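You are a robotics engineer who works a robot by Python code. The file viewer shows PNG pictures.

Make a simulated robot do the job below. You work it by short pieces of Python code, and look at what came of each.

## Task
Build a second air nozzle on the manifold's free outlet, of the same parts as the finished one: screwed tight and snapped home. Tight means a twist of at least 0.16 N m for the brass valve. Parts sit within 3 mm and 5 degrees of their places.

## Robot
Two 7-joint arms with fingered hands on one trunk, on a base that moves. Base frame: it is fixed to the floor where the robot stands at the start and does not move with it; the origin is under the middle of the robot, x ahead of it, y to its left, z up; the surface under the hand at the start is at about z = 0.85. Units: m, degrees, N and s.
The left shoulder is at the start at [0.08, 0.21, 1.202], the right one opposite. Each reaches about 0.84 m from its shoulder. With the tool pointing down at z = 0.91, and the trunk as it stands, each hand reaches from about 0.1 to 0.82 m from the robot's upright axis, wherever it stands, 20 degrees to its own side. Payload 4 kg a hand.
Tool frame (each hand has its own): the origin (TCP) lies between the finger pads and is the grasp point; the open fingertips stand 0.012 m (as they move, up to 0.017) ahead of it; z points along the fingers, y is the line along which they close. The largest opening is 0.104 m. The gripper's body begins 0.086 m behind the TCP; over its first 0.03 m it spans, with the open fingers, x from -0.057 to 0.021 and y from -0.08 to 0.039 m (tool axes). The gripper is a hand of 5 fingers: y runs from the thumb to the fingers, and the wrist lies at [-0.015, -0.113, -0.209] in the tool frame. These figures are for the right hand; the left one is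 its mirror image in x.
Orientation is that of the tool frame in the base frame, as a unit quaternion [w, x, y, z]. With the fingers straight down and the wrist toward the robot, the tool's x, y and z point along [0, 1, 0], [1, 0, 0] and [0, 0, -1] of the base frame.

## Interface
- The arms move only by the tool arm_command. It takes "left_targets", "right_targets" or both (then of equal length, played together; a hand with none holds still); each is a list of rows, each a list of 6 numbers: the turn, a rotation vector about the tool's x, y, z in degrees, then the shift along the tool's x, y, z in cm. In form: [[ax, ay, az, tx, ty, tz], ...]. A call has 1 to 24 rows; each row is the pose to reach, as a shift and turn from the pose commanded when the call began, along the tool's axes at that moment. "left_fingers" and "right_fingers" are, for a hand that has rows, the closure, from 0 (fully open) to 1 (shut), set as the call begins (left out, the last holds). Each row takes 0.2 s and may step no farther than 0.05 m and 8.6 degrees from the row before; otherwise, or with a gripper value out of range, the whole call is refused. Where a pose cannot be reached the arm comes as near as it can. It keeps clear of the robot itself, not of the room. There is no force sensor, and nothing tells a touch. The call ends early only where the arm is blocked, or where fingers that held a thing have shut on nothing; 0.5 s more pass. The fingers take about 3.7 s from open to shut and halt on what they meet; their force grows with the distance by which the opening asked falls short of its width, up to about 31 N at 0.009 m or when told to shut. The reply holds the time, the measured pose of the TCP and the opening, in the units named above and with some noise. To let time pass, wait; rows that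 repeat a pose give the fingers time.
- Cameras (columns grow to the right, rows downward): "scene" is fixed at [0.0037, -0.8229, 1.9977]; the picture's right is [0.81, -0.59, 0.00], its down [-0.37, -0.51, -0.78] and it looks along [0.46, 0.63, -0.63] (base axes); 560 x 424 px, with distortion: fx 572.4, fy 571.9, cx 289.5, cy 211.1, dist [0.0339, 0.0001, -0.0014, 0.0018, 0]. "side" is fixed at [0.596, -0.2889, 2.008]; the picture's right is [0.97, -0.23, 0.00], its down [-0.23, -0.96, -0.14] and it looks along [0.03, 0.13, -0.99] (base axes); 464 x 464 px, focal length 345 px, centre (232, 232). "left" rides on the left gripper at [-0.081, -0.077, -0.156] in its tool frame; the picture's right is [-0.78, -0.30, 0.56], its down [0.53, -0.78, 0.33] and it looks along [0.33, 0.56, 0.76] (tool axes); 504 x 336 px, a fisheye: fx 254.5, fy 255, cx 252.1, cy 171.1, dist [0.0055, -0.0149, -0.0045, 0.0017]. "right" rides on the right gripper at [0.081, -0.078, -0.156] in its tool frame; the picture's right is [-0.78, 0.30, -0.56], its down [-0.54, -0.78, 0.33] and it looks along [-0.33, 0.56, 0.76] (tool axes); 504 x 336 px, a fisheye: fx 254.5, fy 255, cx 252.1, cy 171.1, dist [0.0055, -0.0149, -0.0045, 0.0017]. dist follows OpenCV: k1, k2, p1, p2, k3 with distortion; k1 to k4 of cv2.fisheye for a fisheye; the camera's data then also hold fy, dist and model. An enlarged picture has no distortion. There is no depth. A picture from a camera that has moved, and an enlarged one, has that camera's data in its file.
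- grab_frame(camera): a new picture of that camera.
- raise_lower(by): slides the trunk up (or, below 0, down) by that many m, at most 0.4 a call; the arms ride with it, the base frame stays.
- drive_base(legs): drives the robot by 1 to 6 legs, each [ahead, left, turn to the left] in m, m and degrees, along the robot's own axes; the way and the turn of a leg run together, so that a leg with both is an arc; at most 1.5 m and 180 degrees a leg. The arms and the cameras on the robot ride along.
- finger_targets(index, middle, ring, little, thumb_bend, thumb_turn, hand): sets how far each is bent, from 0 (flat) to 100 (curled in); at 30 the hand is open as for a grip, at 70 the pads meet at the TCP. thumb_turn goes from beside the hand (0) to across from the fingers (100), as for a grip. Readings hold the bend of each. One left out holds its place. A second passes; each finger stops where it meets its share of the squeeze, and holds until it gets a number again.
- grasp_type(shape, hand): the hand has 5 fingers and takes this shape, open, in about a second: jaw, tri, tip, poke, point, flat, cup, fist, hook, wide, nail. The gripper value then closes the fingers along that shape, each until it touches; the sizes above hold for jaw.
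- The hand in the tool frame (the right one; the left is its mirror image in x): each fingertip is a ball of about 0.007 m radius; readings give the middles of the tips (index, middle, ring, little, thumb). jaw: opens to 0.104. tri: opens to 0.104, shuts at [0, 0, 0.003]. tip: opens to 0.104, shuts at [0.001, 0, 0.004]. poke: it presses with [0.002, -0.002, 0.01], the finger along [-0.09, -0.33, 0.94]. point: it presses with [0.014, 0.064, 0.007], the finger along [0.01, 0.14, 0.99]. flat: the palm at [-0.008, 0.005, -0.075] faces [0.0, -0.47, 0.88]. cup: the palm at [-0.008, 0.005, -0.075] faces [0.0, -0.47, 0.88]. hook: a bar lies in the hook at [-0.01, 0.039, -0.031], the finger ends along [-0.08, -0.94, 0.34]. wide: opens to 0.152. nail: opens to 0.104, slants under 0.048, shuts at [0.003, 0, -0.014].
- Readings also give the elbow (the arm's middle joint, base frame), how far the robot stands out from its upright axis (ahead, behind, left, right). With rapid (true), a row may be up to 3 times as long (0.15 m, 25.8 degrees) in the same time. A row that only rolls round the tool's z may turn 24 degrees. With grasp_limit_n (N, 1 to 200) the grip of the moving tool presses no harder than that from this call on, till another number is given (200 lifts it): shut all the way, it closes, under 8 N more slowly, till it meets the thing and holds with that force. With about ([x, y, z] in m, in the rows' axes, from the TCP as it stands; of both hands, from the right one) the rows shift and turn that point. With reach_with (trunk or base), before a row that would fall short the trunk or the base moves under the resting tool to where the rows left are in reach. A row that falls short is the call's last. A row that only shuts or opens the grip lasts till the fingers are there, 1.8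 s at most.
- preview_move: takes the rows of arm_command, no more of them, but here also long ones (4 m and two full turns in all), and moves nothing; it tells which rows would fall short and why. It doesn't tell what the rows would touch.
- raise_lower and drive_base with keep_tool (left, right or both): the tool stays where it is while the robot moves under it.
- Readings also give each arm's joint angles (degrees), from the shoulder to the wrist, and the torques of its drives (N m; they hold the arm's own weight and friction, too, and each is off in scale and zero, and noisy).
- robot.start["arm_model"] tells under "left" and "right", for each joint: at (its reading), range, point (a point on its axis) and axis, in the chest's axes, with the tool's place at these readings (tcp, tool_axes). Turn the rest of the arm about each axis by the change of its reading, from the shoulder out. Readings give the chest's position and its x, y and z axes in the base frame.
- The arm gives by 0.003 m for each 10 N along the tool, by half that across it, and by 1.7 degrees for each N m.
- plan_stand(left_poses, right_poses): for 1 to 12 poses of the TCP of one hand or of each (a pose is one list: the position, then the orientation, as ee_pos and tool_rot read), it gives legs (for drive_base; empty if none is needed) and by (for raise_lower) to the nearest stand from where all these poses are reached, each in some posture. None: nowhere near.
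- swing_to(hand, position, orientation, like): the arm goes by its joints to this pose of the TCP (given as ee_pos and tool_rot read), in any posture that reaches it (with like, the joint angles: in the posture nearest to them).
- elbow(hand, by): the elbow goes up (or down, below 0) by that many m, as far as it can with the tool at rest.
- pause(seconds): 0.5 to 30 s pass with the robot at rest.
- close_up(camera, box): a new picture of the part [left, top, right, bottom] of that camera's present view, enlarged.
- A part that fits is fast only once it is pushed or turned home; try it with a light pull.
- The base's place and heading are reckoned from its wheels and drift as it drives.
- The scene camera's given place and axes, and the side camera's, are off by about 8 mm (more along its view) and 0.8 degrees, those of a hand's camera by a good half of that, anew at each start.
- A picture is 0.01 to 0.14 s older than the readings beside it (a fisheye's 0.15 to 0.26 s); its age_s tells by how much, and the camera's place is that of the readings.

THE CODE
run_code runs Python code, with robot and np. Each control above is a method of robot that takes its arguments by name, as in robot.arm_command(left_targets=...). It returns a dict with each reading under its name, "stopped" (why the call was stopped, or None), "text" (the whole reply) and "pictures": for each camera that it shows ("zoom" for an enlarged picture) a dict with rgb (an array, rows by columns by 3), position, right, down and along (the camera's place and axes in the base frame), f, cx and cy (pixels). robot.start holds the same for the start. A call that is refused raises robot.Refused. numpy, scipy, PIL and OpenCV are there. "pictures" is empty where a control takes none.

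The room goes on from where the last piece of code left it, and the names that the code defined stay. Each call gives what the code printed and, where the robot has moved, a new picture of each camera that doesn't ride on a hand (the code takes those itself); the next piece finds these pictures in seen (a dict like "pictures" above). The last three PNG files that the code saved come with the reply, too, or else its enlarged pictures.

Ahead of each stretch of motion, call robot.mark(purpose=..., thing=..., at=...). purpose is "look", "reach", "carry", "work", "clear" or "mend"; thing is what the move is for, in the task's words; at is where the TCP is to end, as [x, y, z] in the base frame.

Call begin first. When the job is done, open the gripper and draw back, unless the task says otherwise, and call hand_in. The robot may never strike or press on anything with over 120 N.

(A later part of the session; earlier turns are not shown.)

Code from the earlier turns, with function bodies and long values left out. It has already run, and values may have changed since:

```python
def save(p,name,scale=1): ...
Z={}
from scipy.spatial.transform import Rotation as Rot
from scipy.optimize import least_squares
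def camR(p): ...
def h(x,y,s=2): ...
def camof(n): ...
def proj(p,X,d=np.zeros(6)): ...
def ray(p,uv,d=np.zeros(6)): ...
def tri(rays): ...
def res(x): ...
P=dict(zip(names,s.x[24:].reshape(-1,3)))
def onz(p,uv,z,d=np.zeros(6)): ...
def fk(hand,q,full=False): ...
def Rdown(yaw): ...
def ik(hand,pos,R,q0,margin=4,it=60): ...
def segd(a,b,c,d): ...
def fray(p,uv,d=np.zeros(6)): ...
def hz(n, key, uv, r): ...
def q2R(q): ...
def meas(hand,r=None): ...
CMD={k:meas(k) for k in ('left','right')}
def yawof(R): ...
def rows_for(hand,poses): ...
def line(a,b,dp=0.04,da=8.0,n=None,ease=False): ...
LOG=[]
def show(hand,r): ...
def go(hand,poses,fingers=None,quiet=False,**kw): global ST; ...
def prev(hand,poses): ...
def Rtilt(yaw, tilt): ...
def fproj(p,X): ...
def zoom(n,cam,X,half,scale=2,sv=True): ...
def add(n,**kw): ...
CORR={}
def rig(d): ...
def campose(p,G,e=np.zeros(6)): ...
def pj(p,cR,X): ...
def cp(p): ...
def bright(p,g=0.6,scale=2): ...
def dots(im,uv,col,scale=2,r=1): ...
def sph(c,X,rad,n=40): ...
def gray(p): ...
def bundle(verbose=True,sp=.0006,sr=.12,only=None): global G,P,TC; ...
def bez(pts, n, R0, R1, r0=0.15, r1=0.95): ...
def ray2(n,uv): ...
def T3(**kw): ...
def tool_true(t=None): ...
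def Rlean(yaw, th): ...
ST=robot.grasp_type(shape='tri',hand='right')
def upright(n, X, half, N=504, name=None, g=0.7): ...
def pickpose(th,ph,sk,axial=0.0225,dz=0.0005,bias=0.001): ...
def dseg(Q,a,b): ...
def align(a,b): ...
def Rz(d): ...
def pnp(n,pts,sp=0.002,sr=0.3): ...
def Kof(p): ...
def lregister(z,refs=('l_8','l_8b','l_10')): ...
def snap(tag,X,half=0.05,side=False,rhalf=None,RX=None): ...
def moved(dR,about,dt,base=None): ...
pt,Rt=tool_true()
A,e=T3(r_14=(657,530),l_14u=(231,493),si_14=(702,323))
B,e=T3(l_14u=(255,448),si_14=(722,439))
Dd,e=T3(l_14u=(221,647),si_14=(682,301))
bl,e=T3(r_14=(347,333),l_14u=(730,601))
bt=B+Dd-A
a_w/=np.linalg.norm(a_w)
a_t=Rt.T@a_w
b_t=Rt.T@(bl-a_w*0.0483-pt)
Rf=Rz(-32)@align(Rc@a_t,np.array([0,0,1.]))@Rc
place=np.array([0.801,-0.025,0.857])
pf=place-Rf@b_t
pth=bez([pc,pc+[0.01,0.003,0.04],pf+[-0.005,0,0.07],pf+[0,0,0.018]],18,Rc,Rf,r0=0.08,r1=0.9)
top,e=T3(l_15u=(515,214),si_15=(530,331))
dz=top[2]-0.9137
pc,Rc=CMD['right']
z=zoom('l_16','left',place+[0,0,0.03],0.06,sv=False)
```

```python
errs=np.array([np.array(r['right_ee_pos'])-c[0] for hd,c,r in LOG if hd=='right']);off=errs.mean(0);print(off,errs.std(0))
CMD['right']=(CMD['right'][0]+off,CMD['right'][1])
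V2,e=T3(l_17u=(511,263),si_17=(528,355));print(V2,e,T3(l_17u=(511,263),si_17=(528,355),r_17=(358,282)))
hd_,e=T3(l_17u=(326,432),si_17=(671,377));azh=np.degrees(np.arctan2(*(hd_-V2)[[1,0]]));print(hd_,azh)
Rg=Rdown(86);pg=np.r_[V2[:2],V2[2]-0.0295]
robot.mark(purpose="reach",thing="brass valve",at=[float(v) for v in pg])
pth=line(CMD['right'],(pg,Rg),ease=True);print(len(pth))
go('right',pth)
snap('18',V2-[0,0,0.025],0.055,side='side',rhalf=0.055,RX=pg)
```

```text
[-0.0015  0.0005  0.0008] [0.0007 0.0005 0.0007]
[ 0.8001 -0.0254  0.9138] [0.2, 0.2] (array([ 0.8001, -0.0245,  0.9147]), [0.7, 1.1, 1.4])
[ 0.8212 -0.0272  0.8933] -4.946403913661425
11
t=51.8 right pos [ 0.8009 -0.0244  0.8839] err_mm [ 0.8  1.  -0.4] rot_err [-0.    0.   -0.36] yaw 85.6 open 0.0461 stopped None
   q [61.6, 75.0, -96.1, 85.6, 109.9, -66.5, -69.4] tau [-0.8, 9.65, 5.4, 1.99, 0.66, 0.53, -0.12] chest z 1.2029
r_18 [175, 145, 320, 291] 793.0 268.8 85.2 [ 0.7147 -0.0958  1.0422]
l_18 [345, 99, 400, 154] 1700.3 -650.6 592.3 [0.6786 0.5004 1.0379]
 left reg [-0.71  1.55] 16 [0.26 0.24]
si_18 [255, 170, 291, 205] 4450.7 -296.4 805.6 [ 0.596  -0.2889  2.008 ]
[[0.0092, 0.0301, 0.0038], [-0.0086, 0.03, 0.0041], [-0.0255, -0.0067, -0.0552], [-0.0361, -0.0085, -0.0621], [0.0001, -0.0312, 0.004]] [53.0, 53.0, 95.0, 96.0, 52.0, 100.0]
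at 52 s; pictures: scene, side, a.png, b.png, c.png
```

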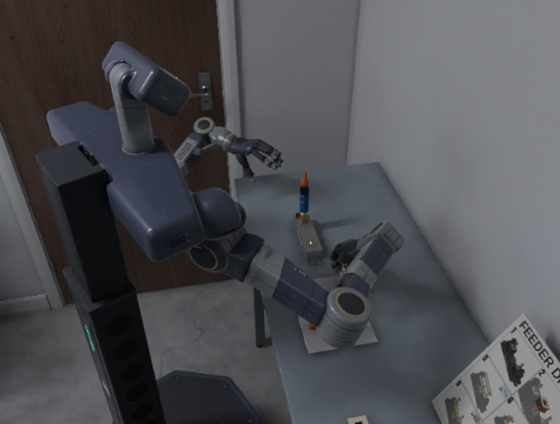

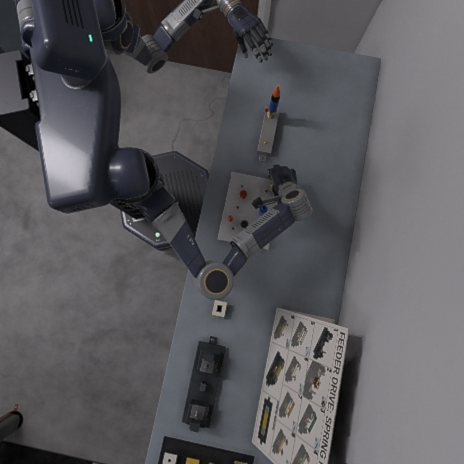

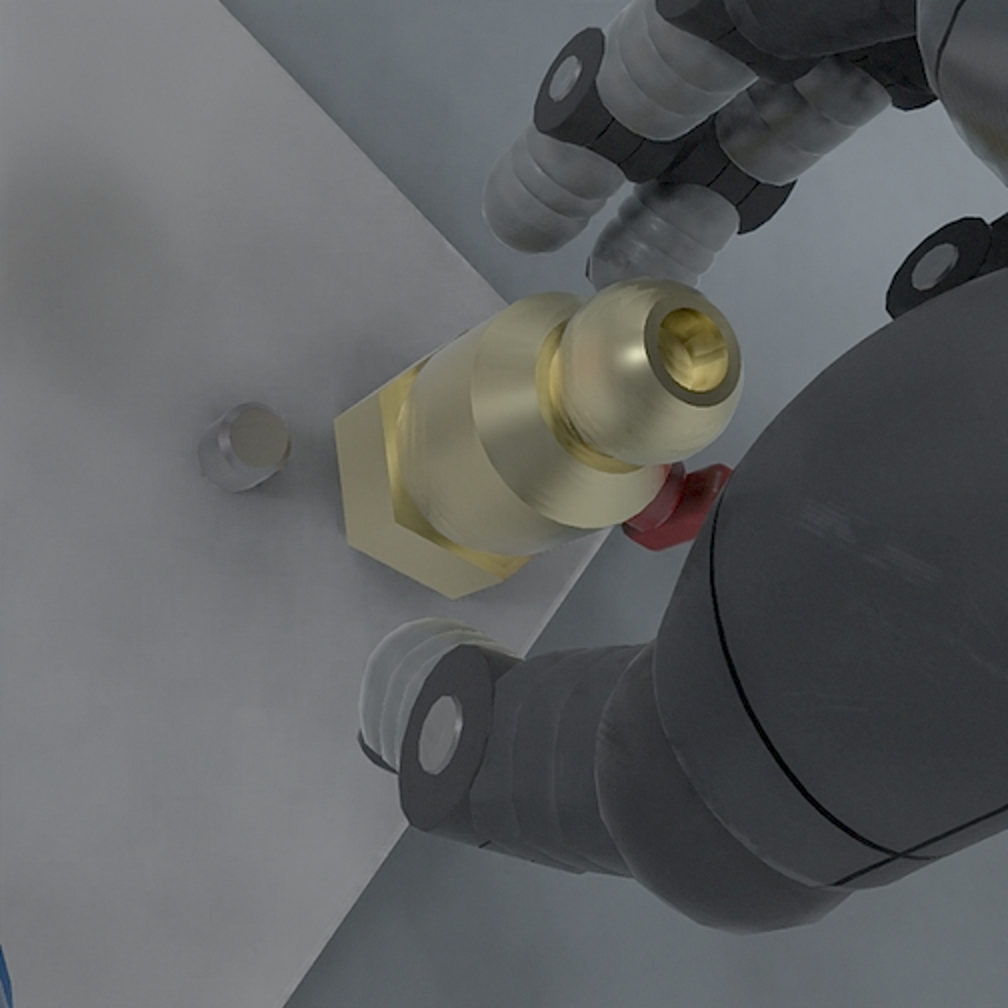

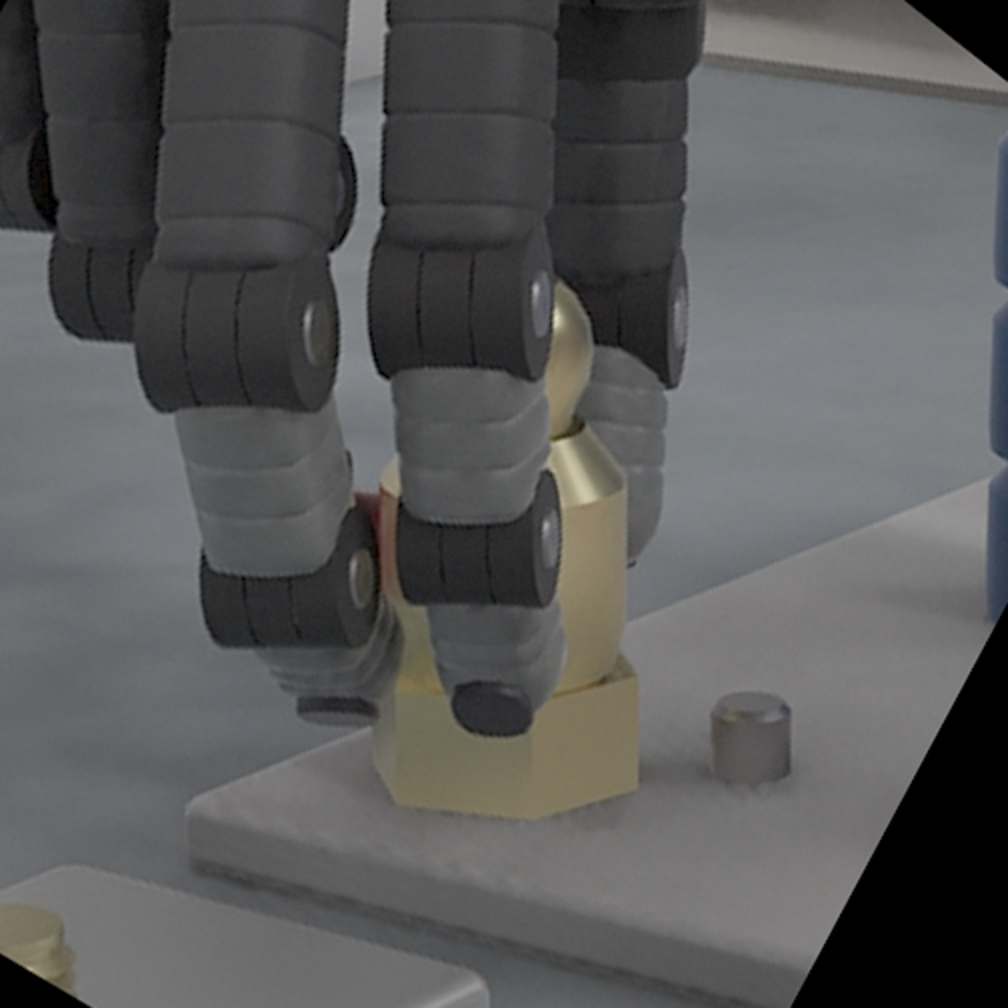

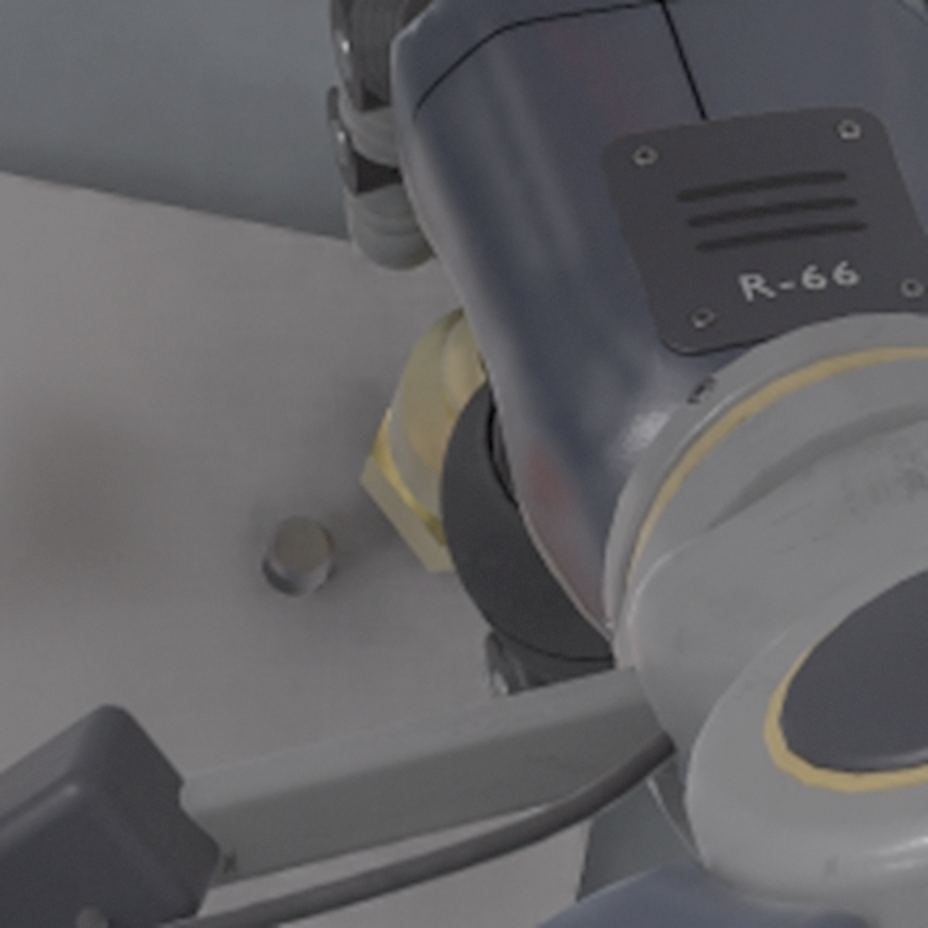

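```python
def hexp(a,top): return np.array([0.0156*np.cos(np.radians(a)),0.0156*np.sin(np.radians(a)),0.0127*top])
VT=np.array([0,0,0.0565]);VB=np.array([0,0,0.0483])
def fitpose(ob,p0,yaw0,prior_up=None):
    def res(x):
        R=Rot.from_rotvec([x[3],x[4],0]).as_matrix()@Rz(np.degrees(x[5]))
        r=[(pj(Z[n],cp(Z[n]),x[:3]+R@m)-h(*uv))/0.8 for n,m,uv in ob]
        if prior_up: r.append(x[3:5]/np.radians(prior_up))
        return np.concatenate(r)
    s=least_squares(res,np.r_[p0,0,0,np.radians(yaw0)],x_scale=[.001]*3+[.02]*3);x=s.x
    R=Rot.from_rotvec([x[3],x[4],0]).as_matrix()@Rz(np.degrees(x[5]))
    print('fit base',x[:3],'axis tilt deg (x,y)',np.degrees(R[:2,2]).round(1),'yaw',np.degrees(x[5]).round(1),'rms',np.sqrt(np.mean(s.fun**2)).round(2))
    return x[:3],R
n='r_18'
ob=[(n,VT,(692,349)),(n,hexp(180,0),(334,421)),(n,hexp(180,1),(381,389)),(n,hexp(240,0),(348,543)),(n,hexp(240,1),(396,521)),(n,hexp(300,0),(452,599)),(n,hexp(300,1),(504,581))]
b,R=fitpose(ob,V2-VT,-5)
pnp(n,[(V2-VT+Rz(-5)@m,uv) for _,m,uv in ob]+[(P['peg'],(259,436))])
pt,Rt=tool_true();print('base in tool',Rt.T@(V2-VT-pt))
for nm,kw in [('index',dict(r_18=(537,199),l_18u=(503,650))),('middle',dict(r_18=(641,267),l_18u=(338,640))),('thumb',dict(r_18=(427,686),l_18u=(602,500)))]:
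    X,e=T3(**kw);print(nm,(1000*Rt.T@(X-(V2-VT))).round(1),e)
```

```text
fit base [ 0.8031 -0.023   0.8556] axis tilt deg (x,y) [-3.5  2. ] yaw -5.4 rms 0.84
pnp [-1.09 -3.05  1.18] [ 1.59  3.27 -0.3 ] rms 1.59
base in tool [-0.0018  0.0014  0.0277]
index [ 10.4  29.4 -22.7] [0.2, 0.2]
middle [ -7.3  29.6 -23.1] [0.6, 0.6]
thumb [  3.4 -31.7 -24.1] [0.1, 0.1]
at 52 s; pictures: none, as the robot has not moved
```

```python
def hexp(a,top): return np.array([0.0153*np.cos(np.radians(a)),0.0153*np.sin(np.radians(a)),0.013*top])
VT=np.array([0,0,0.056]);VB=np.array([0,0,0.048])
del CORR[('right',ST['t'])],TC[('right',ST['t'])]
ob=[(n,VT,(692,349)),(n,hexp(180,0),(334,421)),(n,hexp(180,1),(381,389)),(n,hexp(240,0),(348,543)),(n,hexp(240,1),(396,521)),(n,hexp(300,0),(452,599)),(n,hexp(300,1),(504,581))]
b,R=fitpose(ob,V2-VT,-5)
pc,Rc=CMD['right']
go('right',[(pc+Rc@[-0.0017,0.0008,0],Rc)]*7,fingers=1.0,grasp_limit_n=22)
snap('19',V2-[0,0,0.025],0.055,side='side',rhalf=0.055,RX=pg)
```

```text
fit base [ 0.8014 -0.0244  0.8591] axis tilt deg (x,y) [-3.9  1.6] yaw -5.4 rms 0.6
t=54.3 right pos [ 0.8023 -0.0245  0.8857] err_mm [0.4 0.2 1.4] rot_err [ 0.12  0.11 -0.36] yaw 85.6 open 0.0181 stopped None
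   q [61.2, 74.8, -95.9, 85.0, 110.1, -66.7, -69.4] tau [-0.81, 9.99, 5.41, 2.02, 0.52, 0.65, -0.14] chest z 1.2025
r_19 [172, 146, 319, 293] 779.6 275.9 81.8 [ 0.7168 -0.0947  1.0417]
l_19 [345, 99, 400, 154] 1700.3 -650.6 592.3 [0.6784 0.5004 1.0379]
 left reg [-0.68  1.15] 15 [0.27 0.19]
si_19 [255, 170, 291, 205] 4450.7 -296.4 805.6 [ 0.596  -0.2889  2.008 ]
[[0.0083, 0.0161, 0.005], [-0.0094, 0.0139, 0.0032], [-0.0252, -0.0056, -0.0641], [-0.036, -0.0058, -0.0684], [-0.0003, -0.0192, 0.0028]] [63.0, 65.0, 100.0, 100.0, 61.0, 100.0]
at 54 s; pictures: scene, side, a.png, b.png, c.png
```

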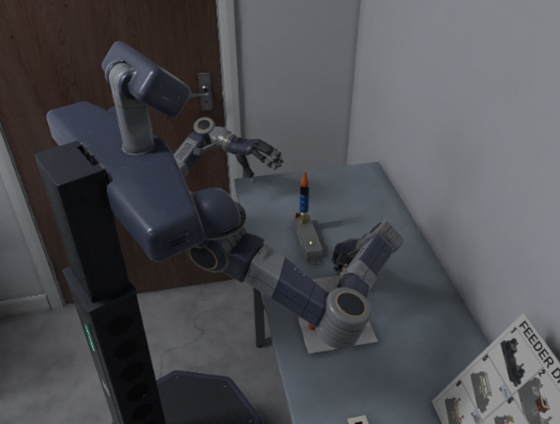

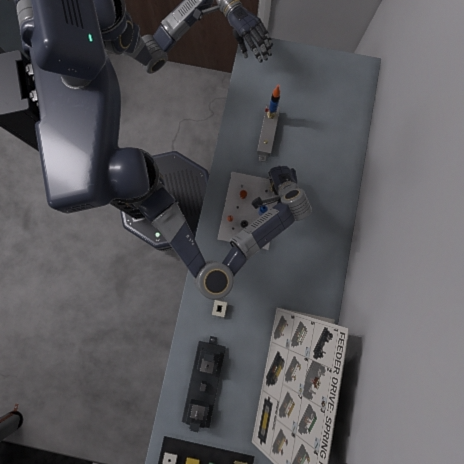

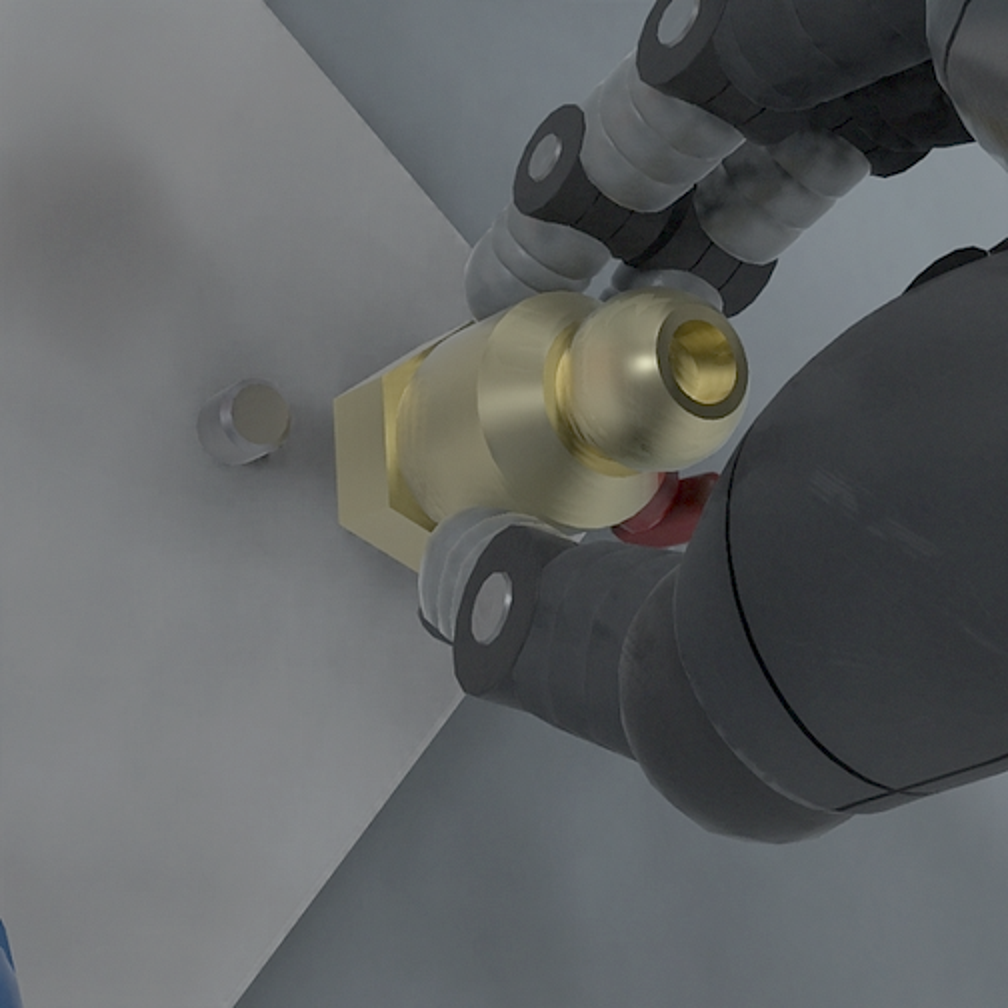

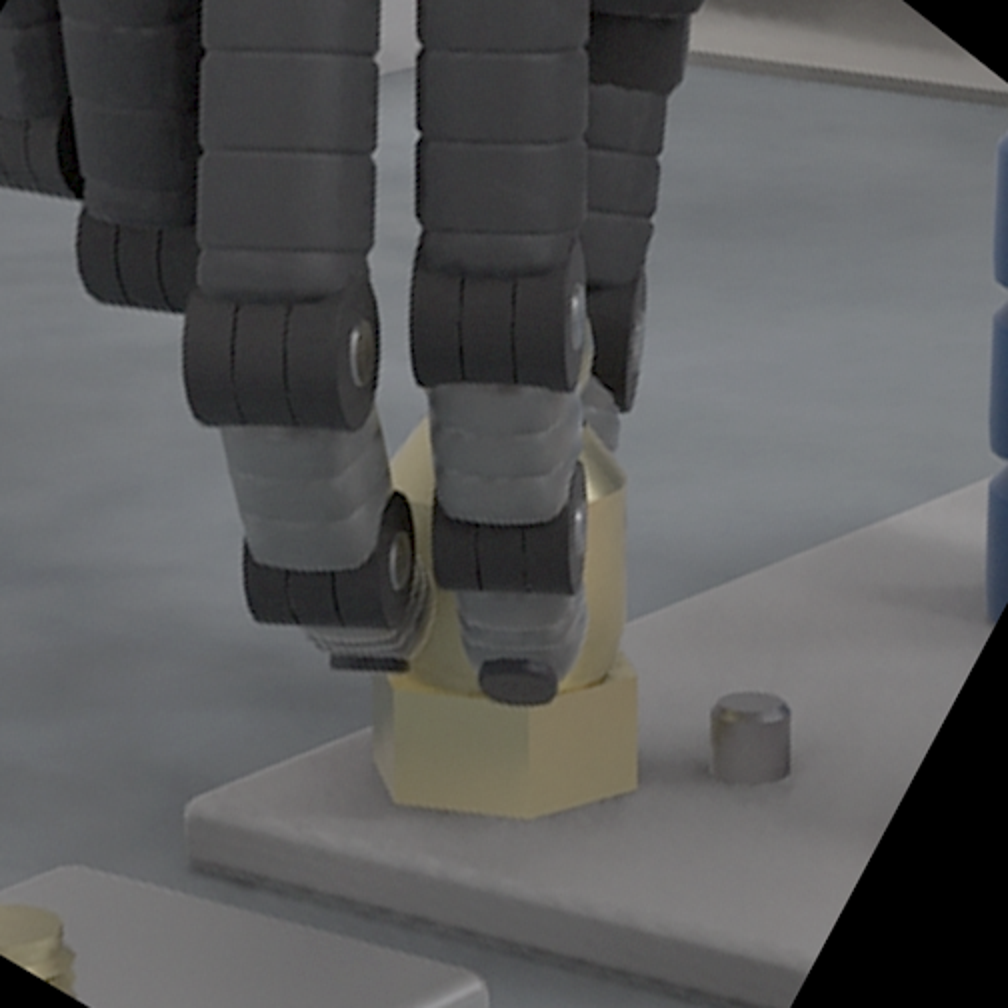

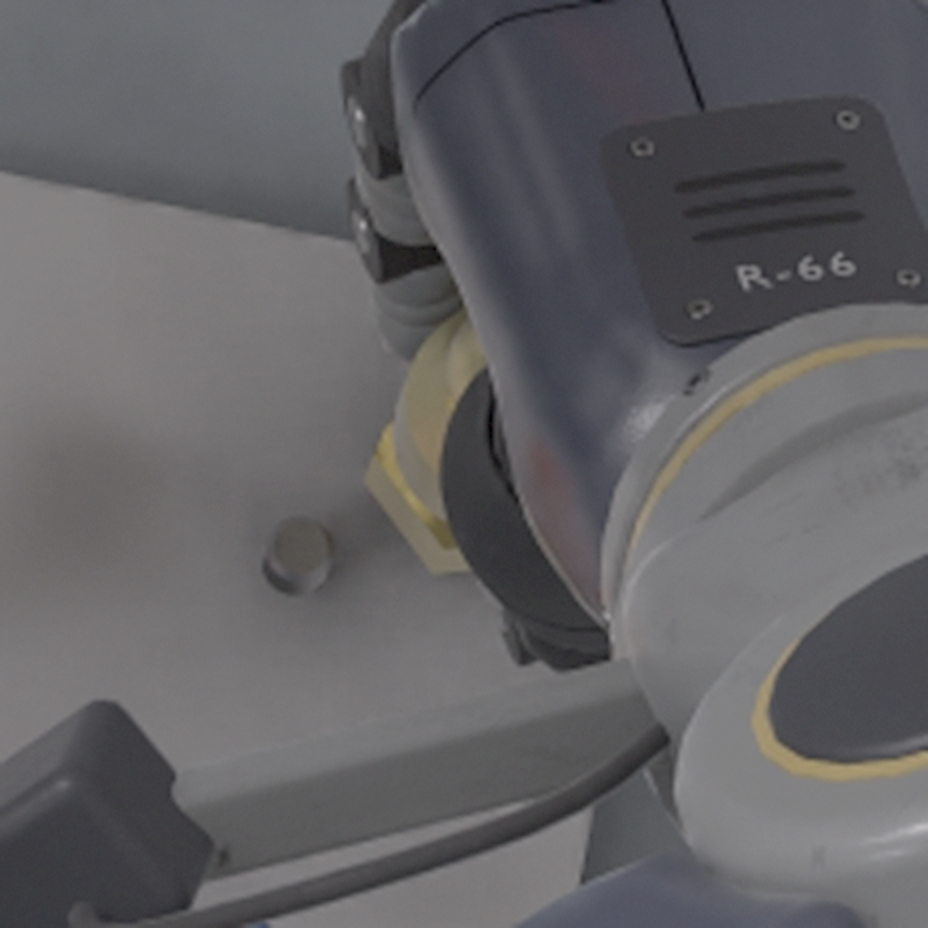

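```python
def circ(r,z,n=48):
    t=np.linspace(0,2*np.pi,n,endpoint=False);return np.c_[r*np.cos(t),r*np.sin(t),0*t+z]
def ov_valve(n,b,R,name):
    z=Z[n];im=bright(z);cR=cp(z)
    for r,zz in [(.0135,.0336),(.0135,.013),(.0075,.0405),(.0042,VT[2])]: dots(im,pj(z,cR,b+circ(r,zz)@R.T),'red')
    dots(im,pj(z,cR,sph(cR[0],b+R@VB,.0096)),'lime')
    dots(im,pj(z,cR,np.array([b+R@hexp(a,t) for a in range(0,360,60) for t in (0,1)])),'cyan',r=2)
    dots(im,pj(z,cR,np.array([P[k] for k in ('peg','bolt','tpp','stud','mmm','mpm')])),'yellow',r=2)
    im.save(name)
ov_valve('r_18',V2-VT,Rz(-5),'a.png');ov_valve('r_17',V2-VT,Rz(-5),'b.png');ov_valve('l_17u',V2-VT,Rz(-5),'c.png')
```

```text
at 54 s; pictures: a.png, b.png, c.png
```

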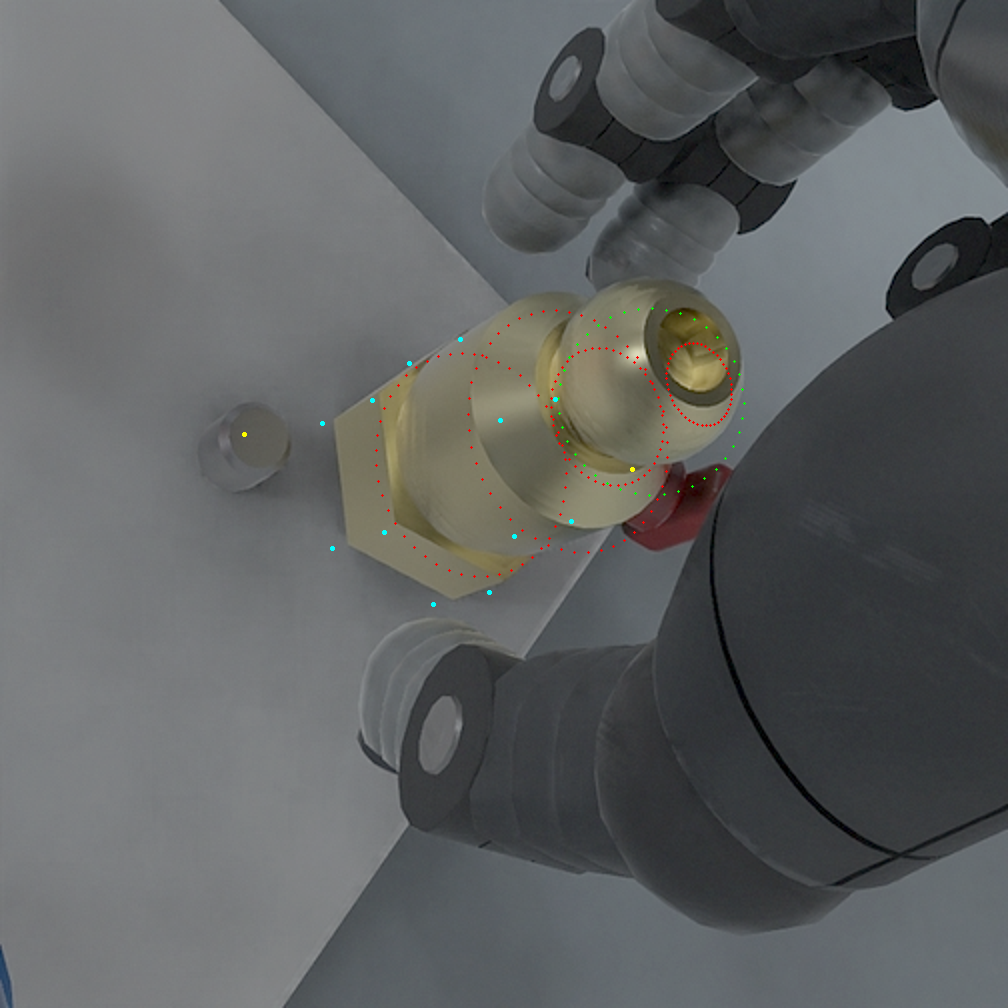

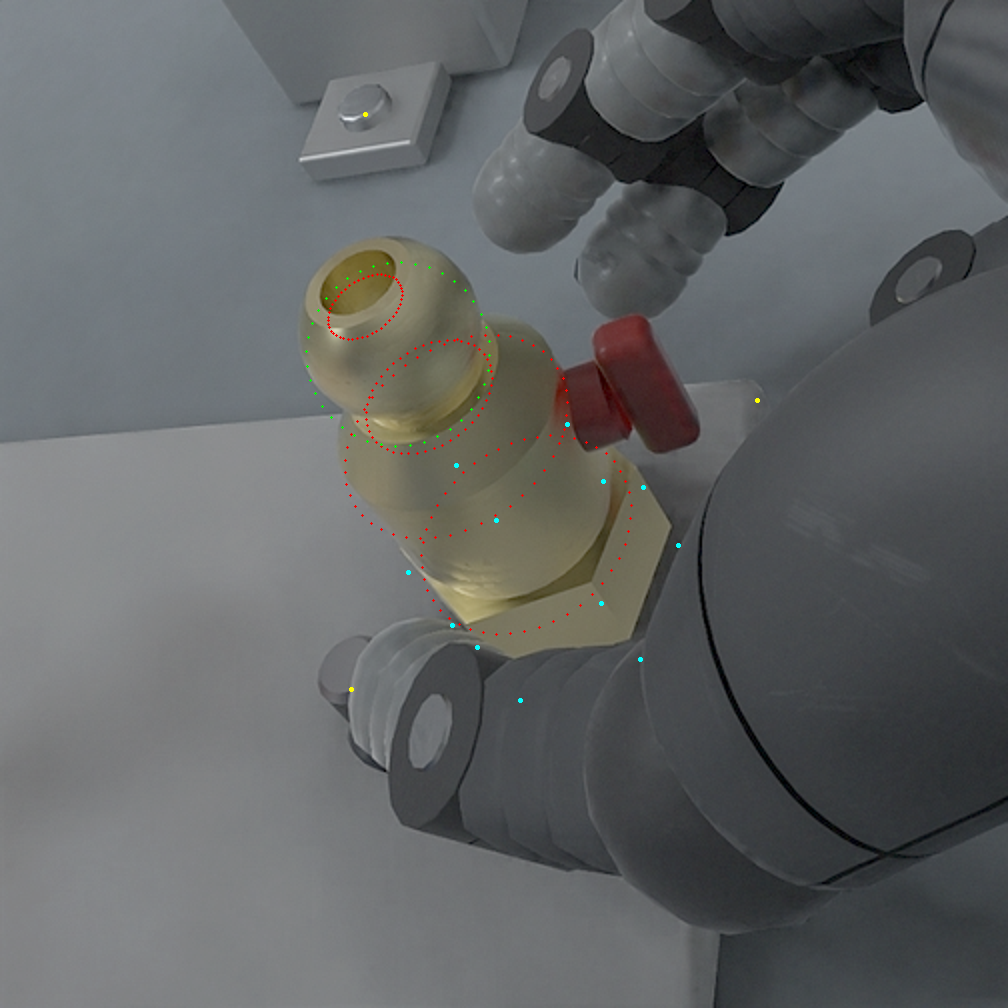

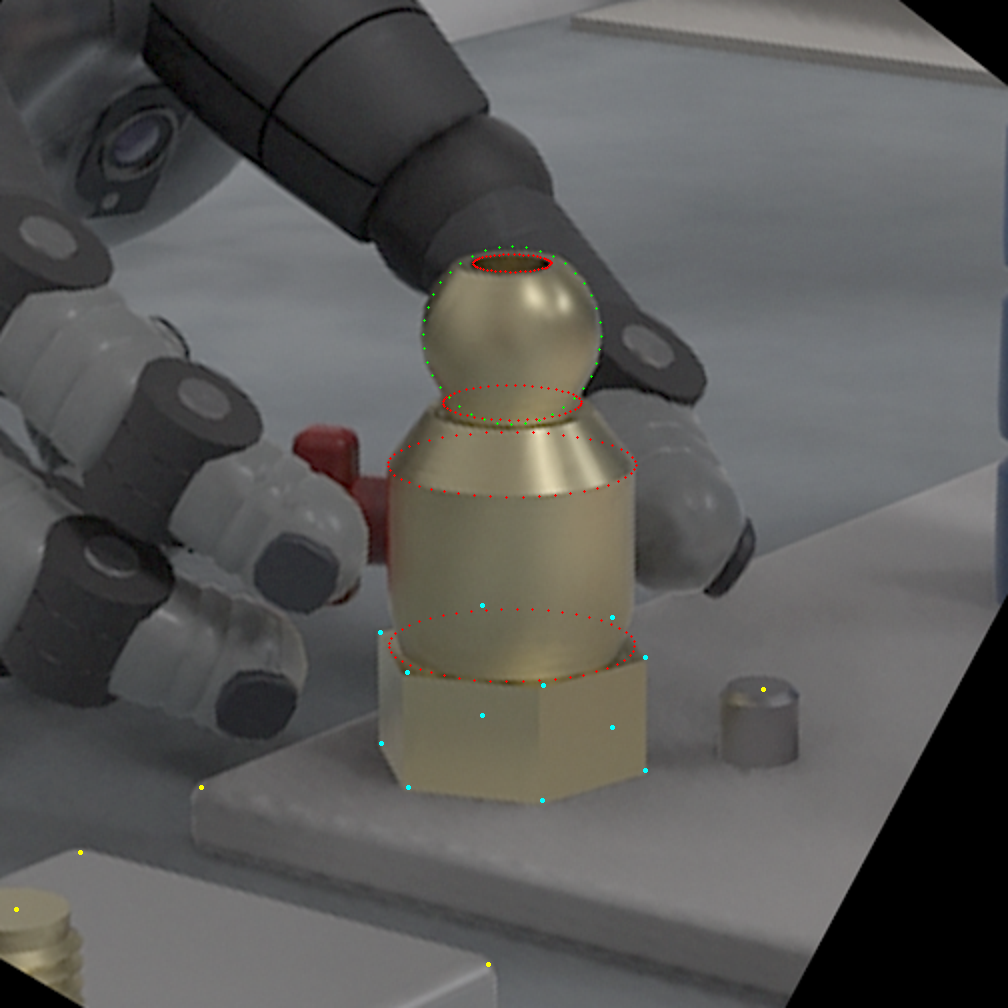

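```python
n='r_19'
ob=[(n,VT,(702,361)),(n,hexp(180,0),(333,400)),(n,hexp(180,1),(383,375)),(n,hexp(240,0),(339,523)),(n,hexp(240,1),(389,505))]
b,R=fitpose(ob+[('l_19u',hexp(120,0),(528,818)),('l_19u',hexp(180,0),(637,790)),('l_19u',hexp(60,0),(393,802)),('l_19u',hexp(180,1),(637,676))],V2-VT,-5)
pt,Rt=meas('right');b_t=Rt.T@(b-pt);print(b_t)
St=P['stud'].copy();pc,Rc=CMD['right'];R1=Rdown(160)
hov=St+[0,0,0.012]-R1@np.array([0,-0.0015,0.027])
robot.mark(purpose="carry",thing="brass valve",at=[float(hov[0]),float(hov[1]),0.918])
up=[(pc+[0,0,d],Rc) for d in (0.005,)]
pth=up+bez([up[-1][0],pc+[0,0,0.065],pc+[0,0.03,0.075],hov+[0,0,0.025],hov],14,Rc,R1,r0=0.08,r1=0.82)
go('right',pth+pth[-1:])
snap('20',St+[0,0,0.025],0.05,side='side',rhalf=0.055,RX=hov-[0,0,0.015])
```

```text
fit base [ 0.7997 -0.0232  0.8585] axis tilt deg (x,y) [-0.  -0.2] yaw -7.5 rms 0.64
[0.0026 0.001  0.0272]
t=58.5 right pos [0.807  0.129  0.9311] err_mm [ 1.   0.8 -2. ] rot_err [-0.19 -0.13 -0.36] yaw 159.6 open 0.017 stopped None
   q [14.1, 82.9, -90.8, 56.3, 117.4, -101.9, -114.9] tau [-0.55, 13.21, 4.98, 1.16, 0.78, -0.23, -0.03] chest z 1.2019
r_20 [170, 150, 308, 287] 838.5 302.4 74.8 [0.8512 0.027  1.0886]
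l_20 [322, 111, 389, 179] 1537.3 -433.7 430.5 [0.6793 0.5024 1.039 ]
 left reg [ 0.11 -0.12] 4 [0.13 0.14]
si_20 [247, 123, 282, 158] 4577.9 -198.9 1445.0 [ 0.596  -0.2889  2.008 ]
[[0.0099, 0.0144, 0.0044], [-0.0094, 0.0139, 0.0032], [-0.0248, -0.0038, -0.0662], [-0.0372, -0.006, -0.0699], [0.0004, -0.0178, 0.0024]] [63.0, 65.0, 100.0, 100.0, 62.0, 100.0]
at 59 s; pictures: scene, side, a.png, b.png, c.png
```

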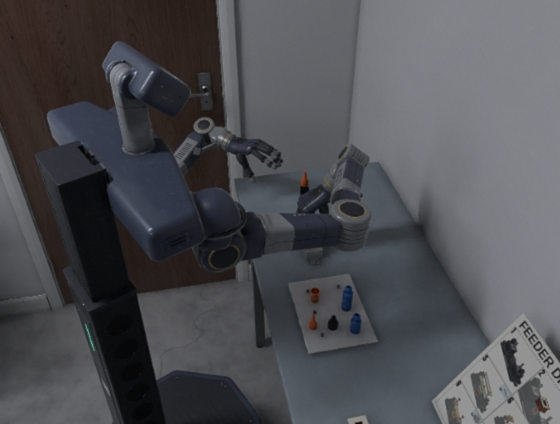

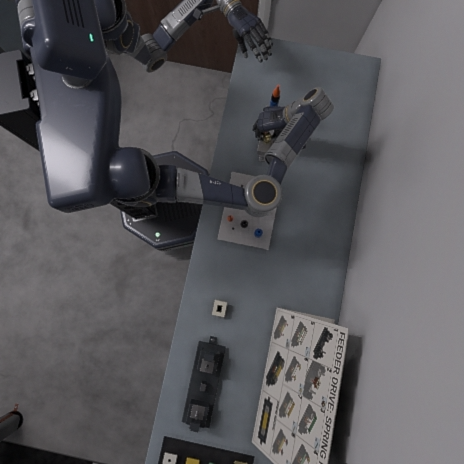

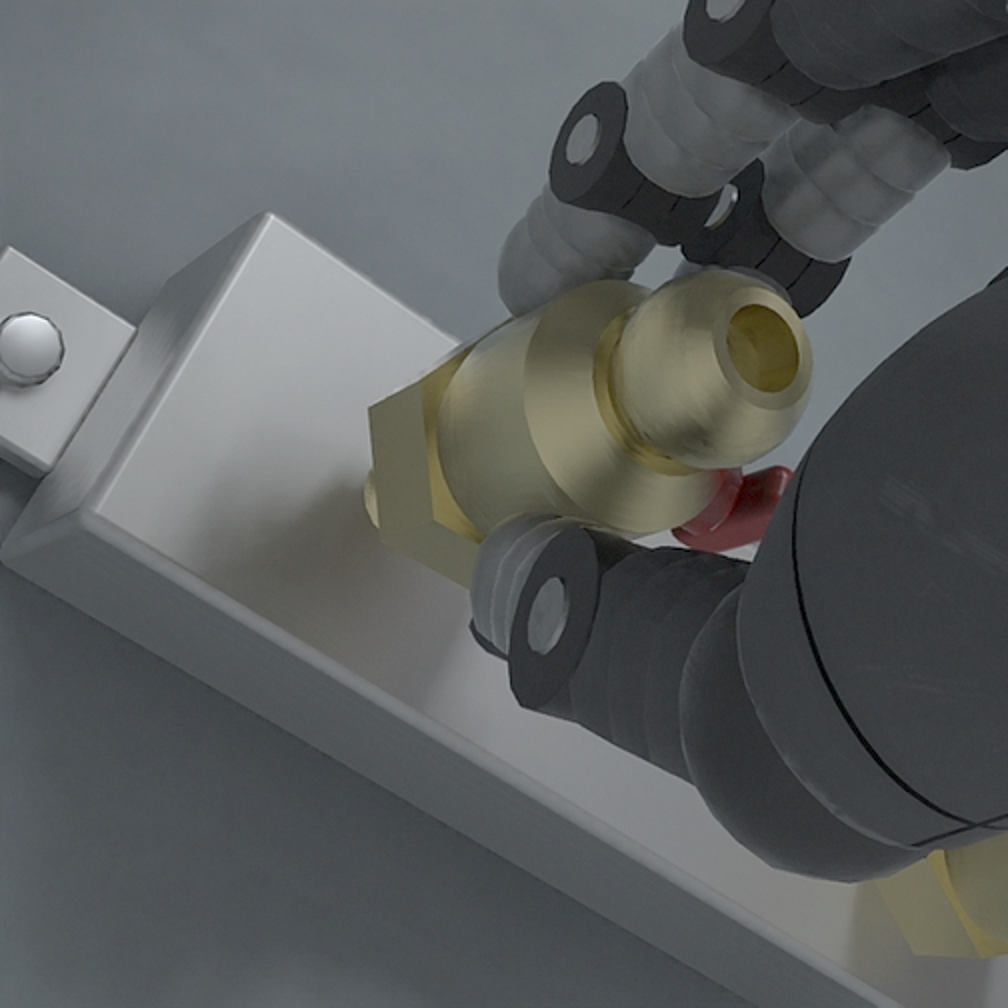

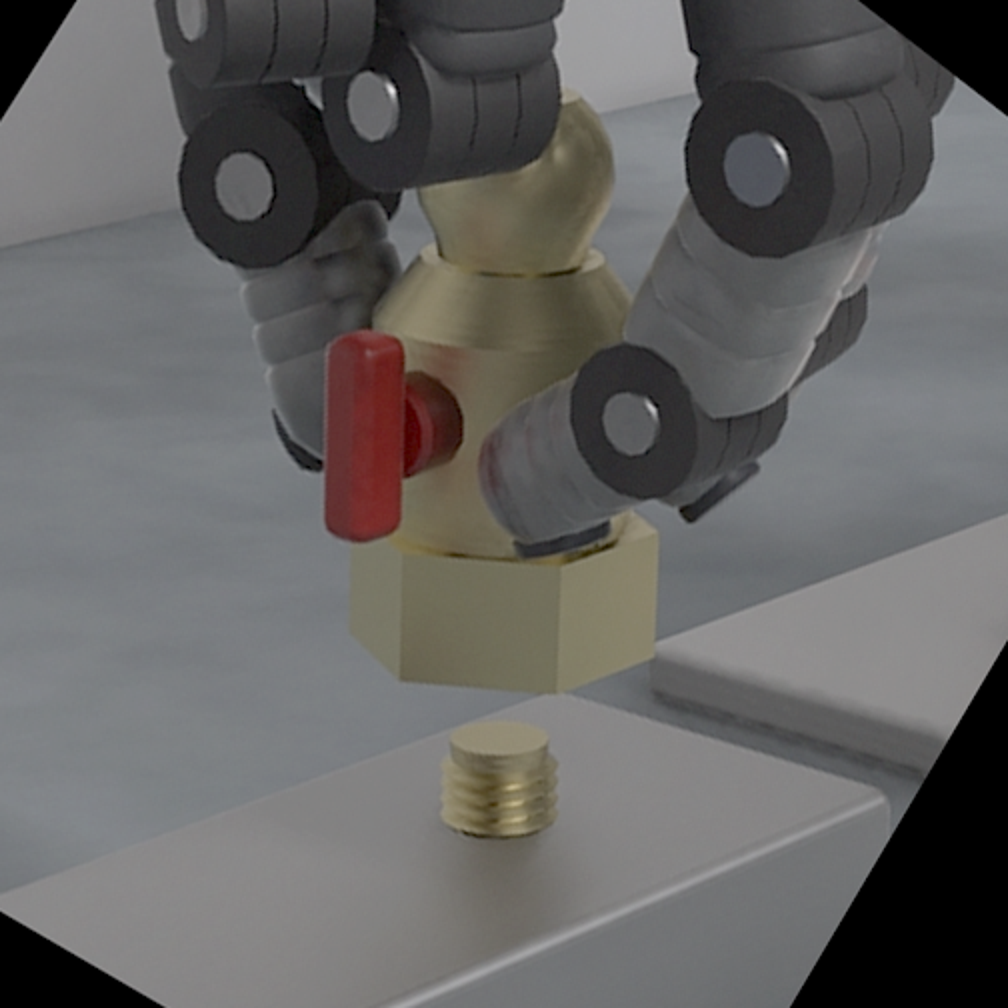

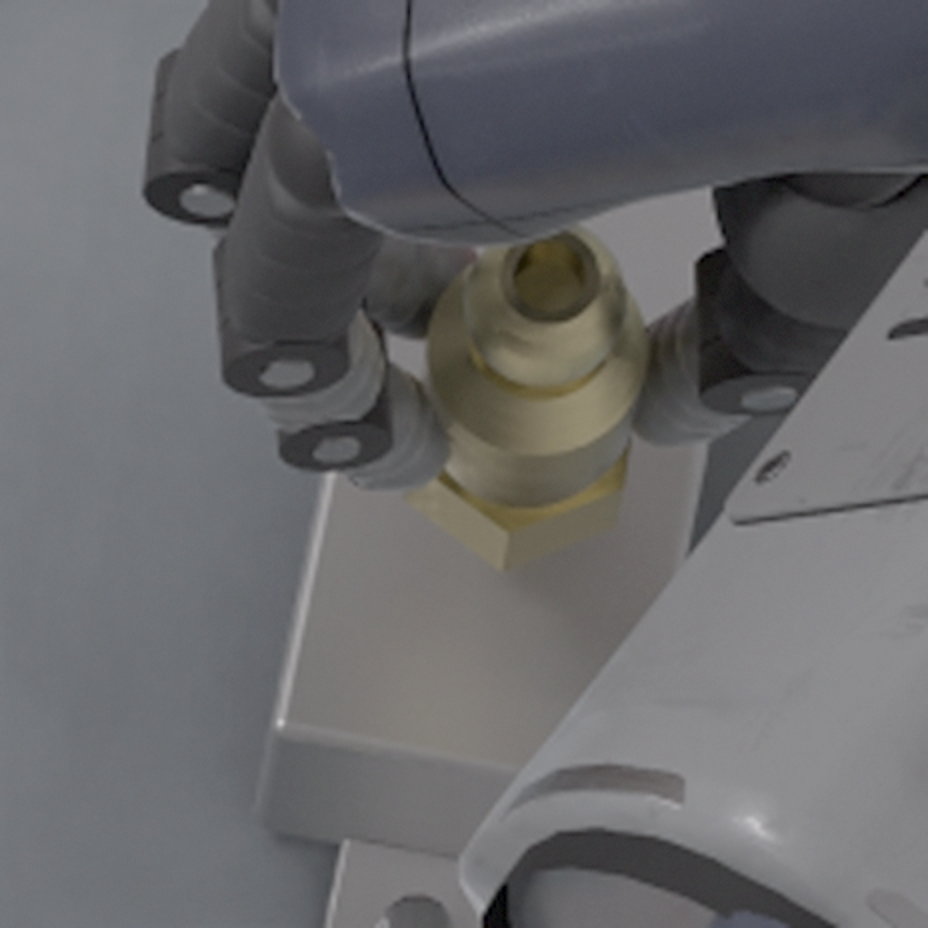

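```python
St,e=T3(l_20u=(500,738),si_6=(511,458));print('stud',St,e,P['stud'])
St3,e=T3(l_20u=(500,738),si_6=(511,458),sc_out=(511,388));print(St3,e)
L='l_20u';Sd='si_20';n='r_20'
ob=[(L,hexp(0,0),(400,680)),(L,hexp(60,0),(557,694)),(L,hexp(60,1),(560,566)),(L,hexp(120,0),(655,656)),(L,hexp(120,1),(659,533)),(L,hexp(300,0),(349,629)),(L,hexp(0,1),(403,553)),(L,VB,(516,178)),
(Sd,VT,(551,275)),(Sd,hexp(180,0),(500,570)),(Sd,hexp(180,1),(508,531)),(Sd,hexp(240,0),(615,528)),(Sd,hexp(240,1),(623,490)),(Sd,hexp(120,0),(407,494))]
b,R=fitpose(ob,St+[0,0,0.01],66);print('offset',(b-St)*1000)
pnp(n,[(P['mmm'],(271,214)),(P['mpm'],(93,511)),(P['bolt'],(31,345))],sp=0.002,sr=0.15)
obr=[(n,VT,(763,348)),(n,hexp(180,0),(369,406)),(n,hexp(180,1),(421,379)),(n,hexp(240,0),(380,539)),(n,hexp(240,1),(432,518))]
b2,R2=fitpose(ob+obr,St+[0,0,0.01],66);print('offset',(b2-St)*1000)
pt,Rt=tool_true();print('in tool',Rt.T@(b2-pt),Rt.T@R2[:,2],'vs cmd',CMD['right'][1].T@(b2-CMD['right'][0]))
```

```text
stud [0.8075 0.1276 0.8943] [0.3, 0.3] [0.8074 0.1277 0.8941]
[0.8074 0.1277 0.8943] [0.3, 0.3, 0.2]
fit base [0.8075 0.1274 0.9043] axis tilt deg (x,y) [-1.6 -0.2] yaw 67.5 rms 0.88
offset [ 0.0308 -0.2335 10.0216]
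pnp [ 1.36 -0.68  2.33] [ 0.04  0.08 -0.04] rms 1.03
fit base [0.8076 0.1274 0.9043] axis tilt deg (x,y) [-1.7 -0.1] yaw 68.0 rms 1.18
offset [ 0.1346 -0.1884 10.0302]
in tool [0.001  0.0004 0.0291] [ 0.0135  0.0257 -0.9996] vs cmd [ 0.0002 -0.0018  0.0288]
at 59 s; pictures: none, as the robot has not moved
```

```python
pc,Rc=CMD['right'];bt_=np.array([0.0005,-0.0003,0.029]);piv=pc+Rc@bt_
rv=Rot.from_matrix(align(R2[:,2],np.array([0,0,1.]))).as_rotvec()
pth=[moved(Rot.from_rotvec(rv*a).as_matrix(),piv,np.array([0,0.0002*a,-d])) for a,d in [(.5,.003),(1,.0065),(1,.0095),(1,.0115),(1,.013),(1,.014),(1,.014)]]
go('right',pth)
snap('21',St+[0,0,0.02],0.05,side='side',rhalf=0.055,RX=St+[0,0,0.01])
```

```text
t=60.0 right pos [0.8085 0.1279 0.9176] err_mm [ 1.7 -0.5 -1.5] rot_err [-0.07 -0.11 -0.2 ] yaw 159.8 open 0.0164 stopped None
   q [12.6, 81.2, -91.1, 52.8, 117.0, -102.8, -116.8] tau [-0.17, 13.97, 3.91, 1.81, 0.78, -1.18, 0.07] chest z 1.2023
r_21 [169, 151, 306, 288] 842.8 308.3 69.8 [0.858  0.0273 1.0744]
l_21 [323, 114, 390, 182] 1537.3 -440.0 410.3 [0.6796 0.5009 1.0386]
 left reg [ 0.8  -1.38] 10 [0.12 0.14]
si_21 [247, 124, 282, 159] 4577.9 -198.9 1431.8 [ 0.596  -0.2889  2.008 ]
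[[0.0099, 0.0144, 0.0044], [-0.0102, 0.0126, 0.0039], [-0.0248, -0.0038, -0.0662], [-0.0372, -0.006, -0.0699], [0.0004, -0.0178, 0.0024]] [63.0, 65.0, 100.0, 100.0, 61.0, 100.0]
at 60 s; pictures: scene, side, a.png, b.png, c.png
```

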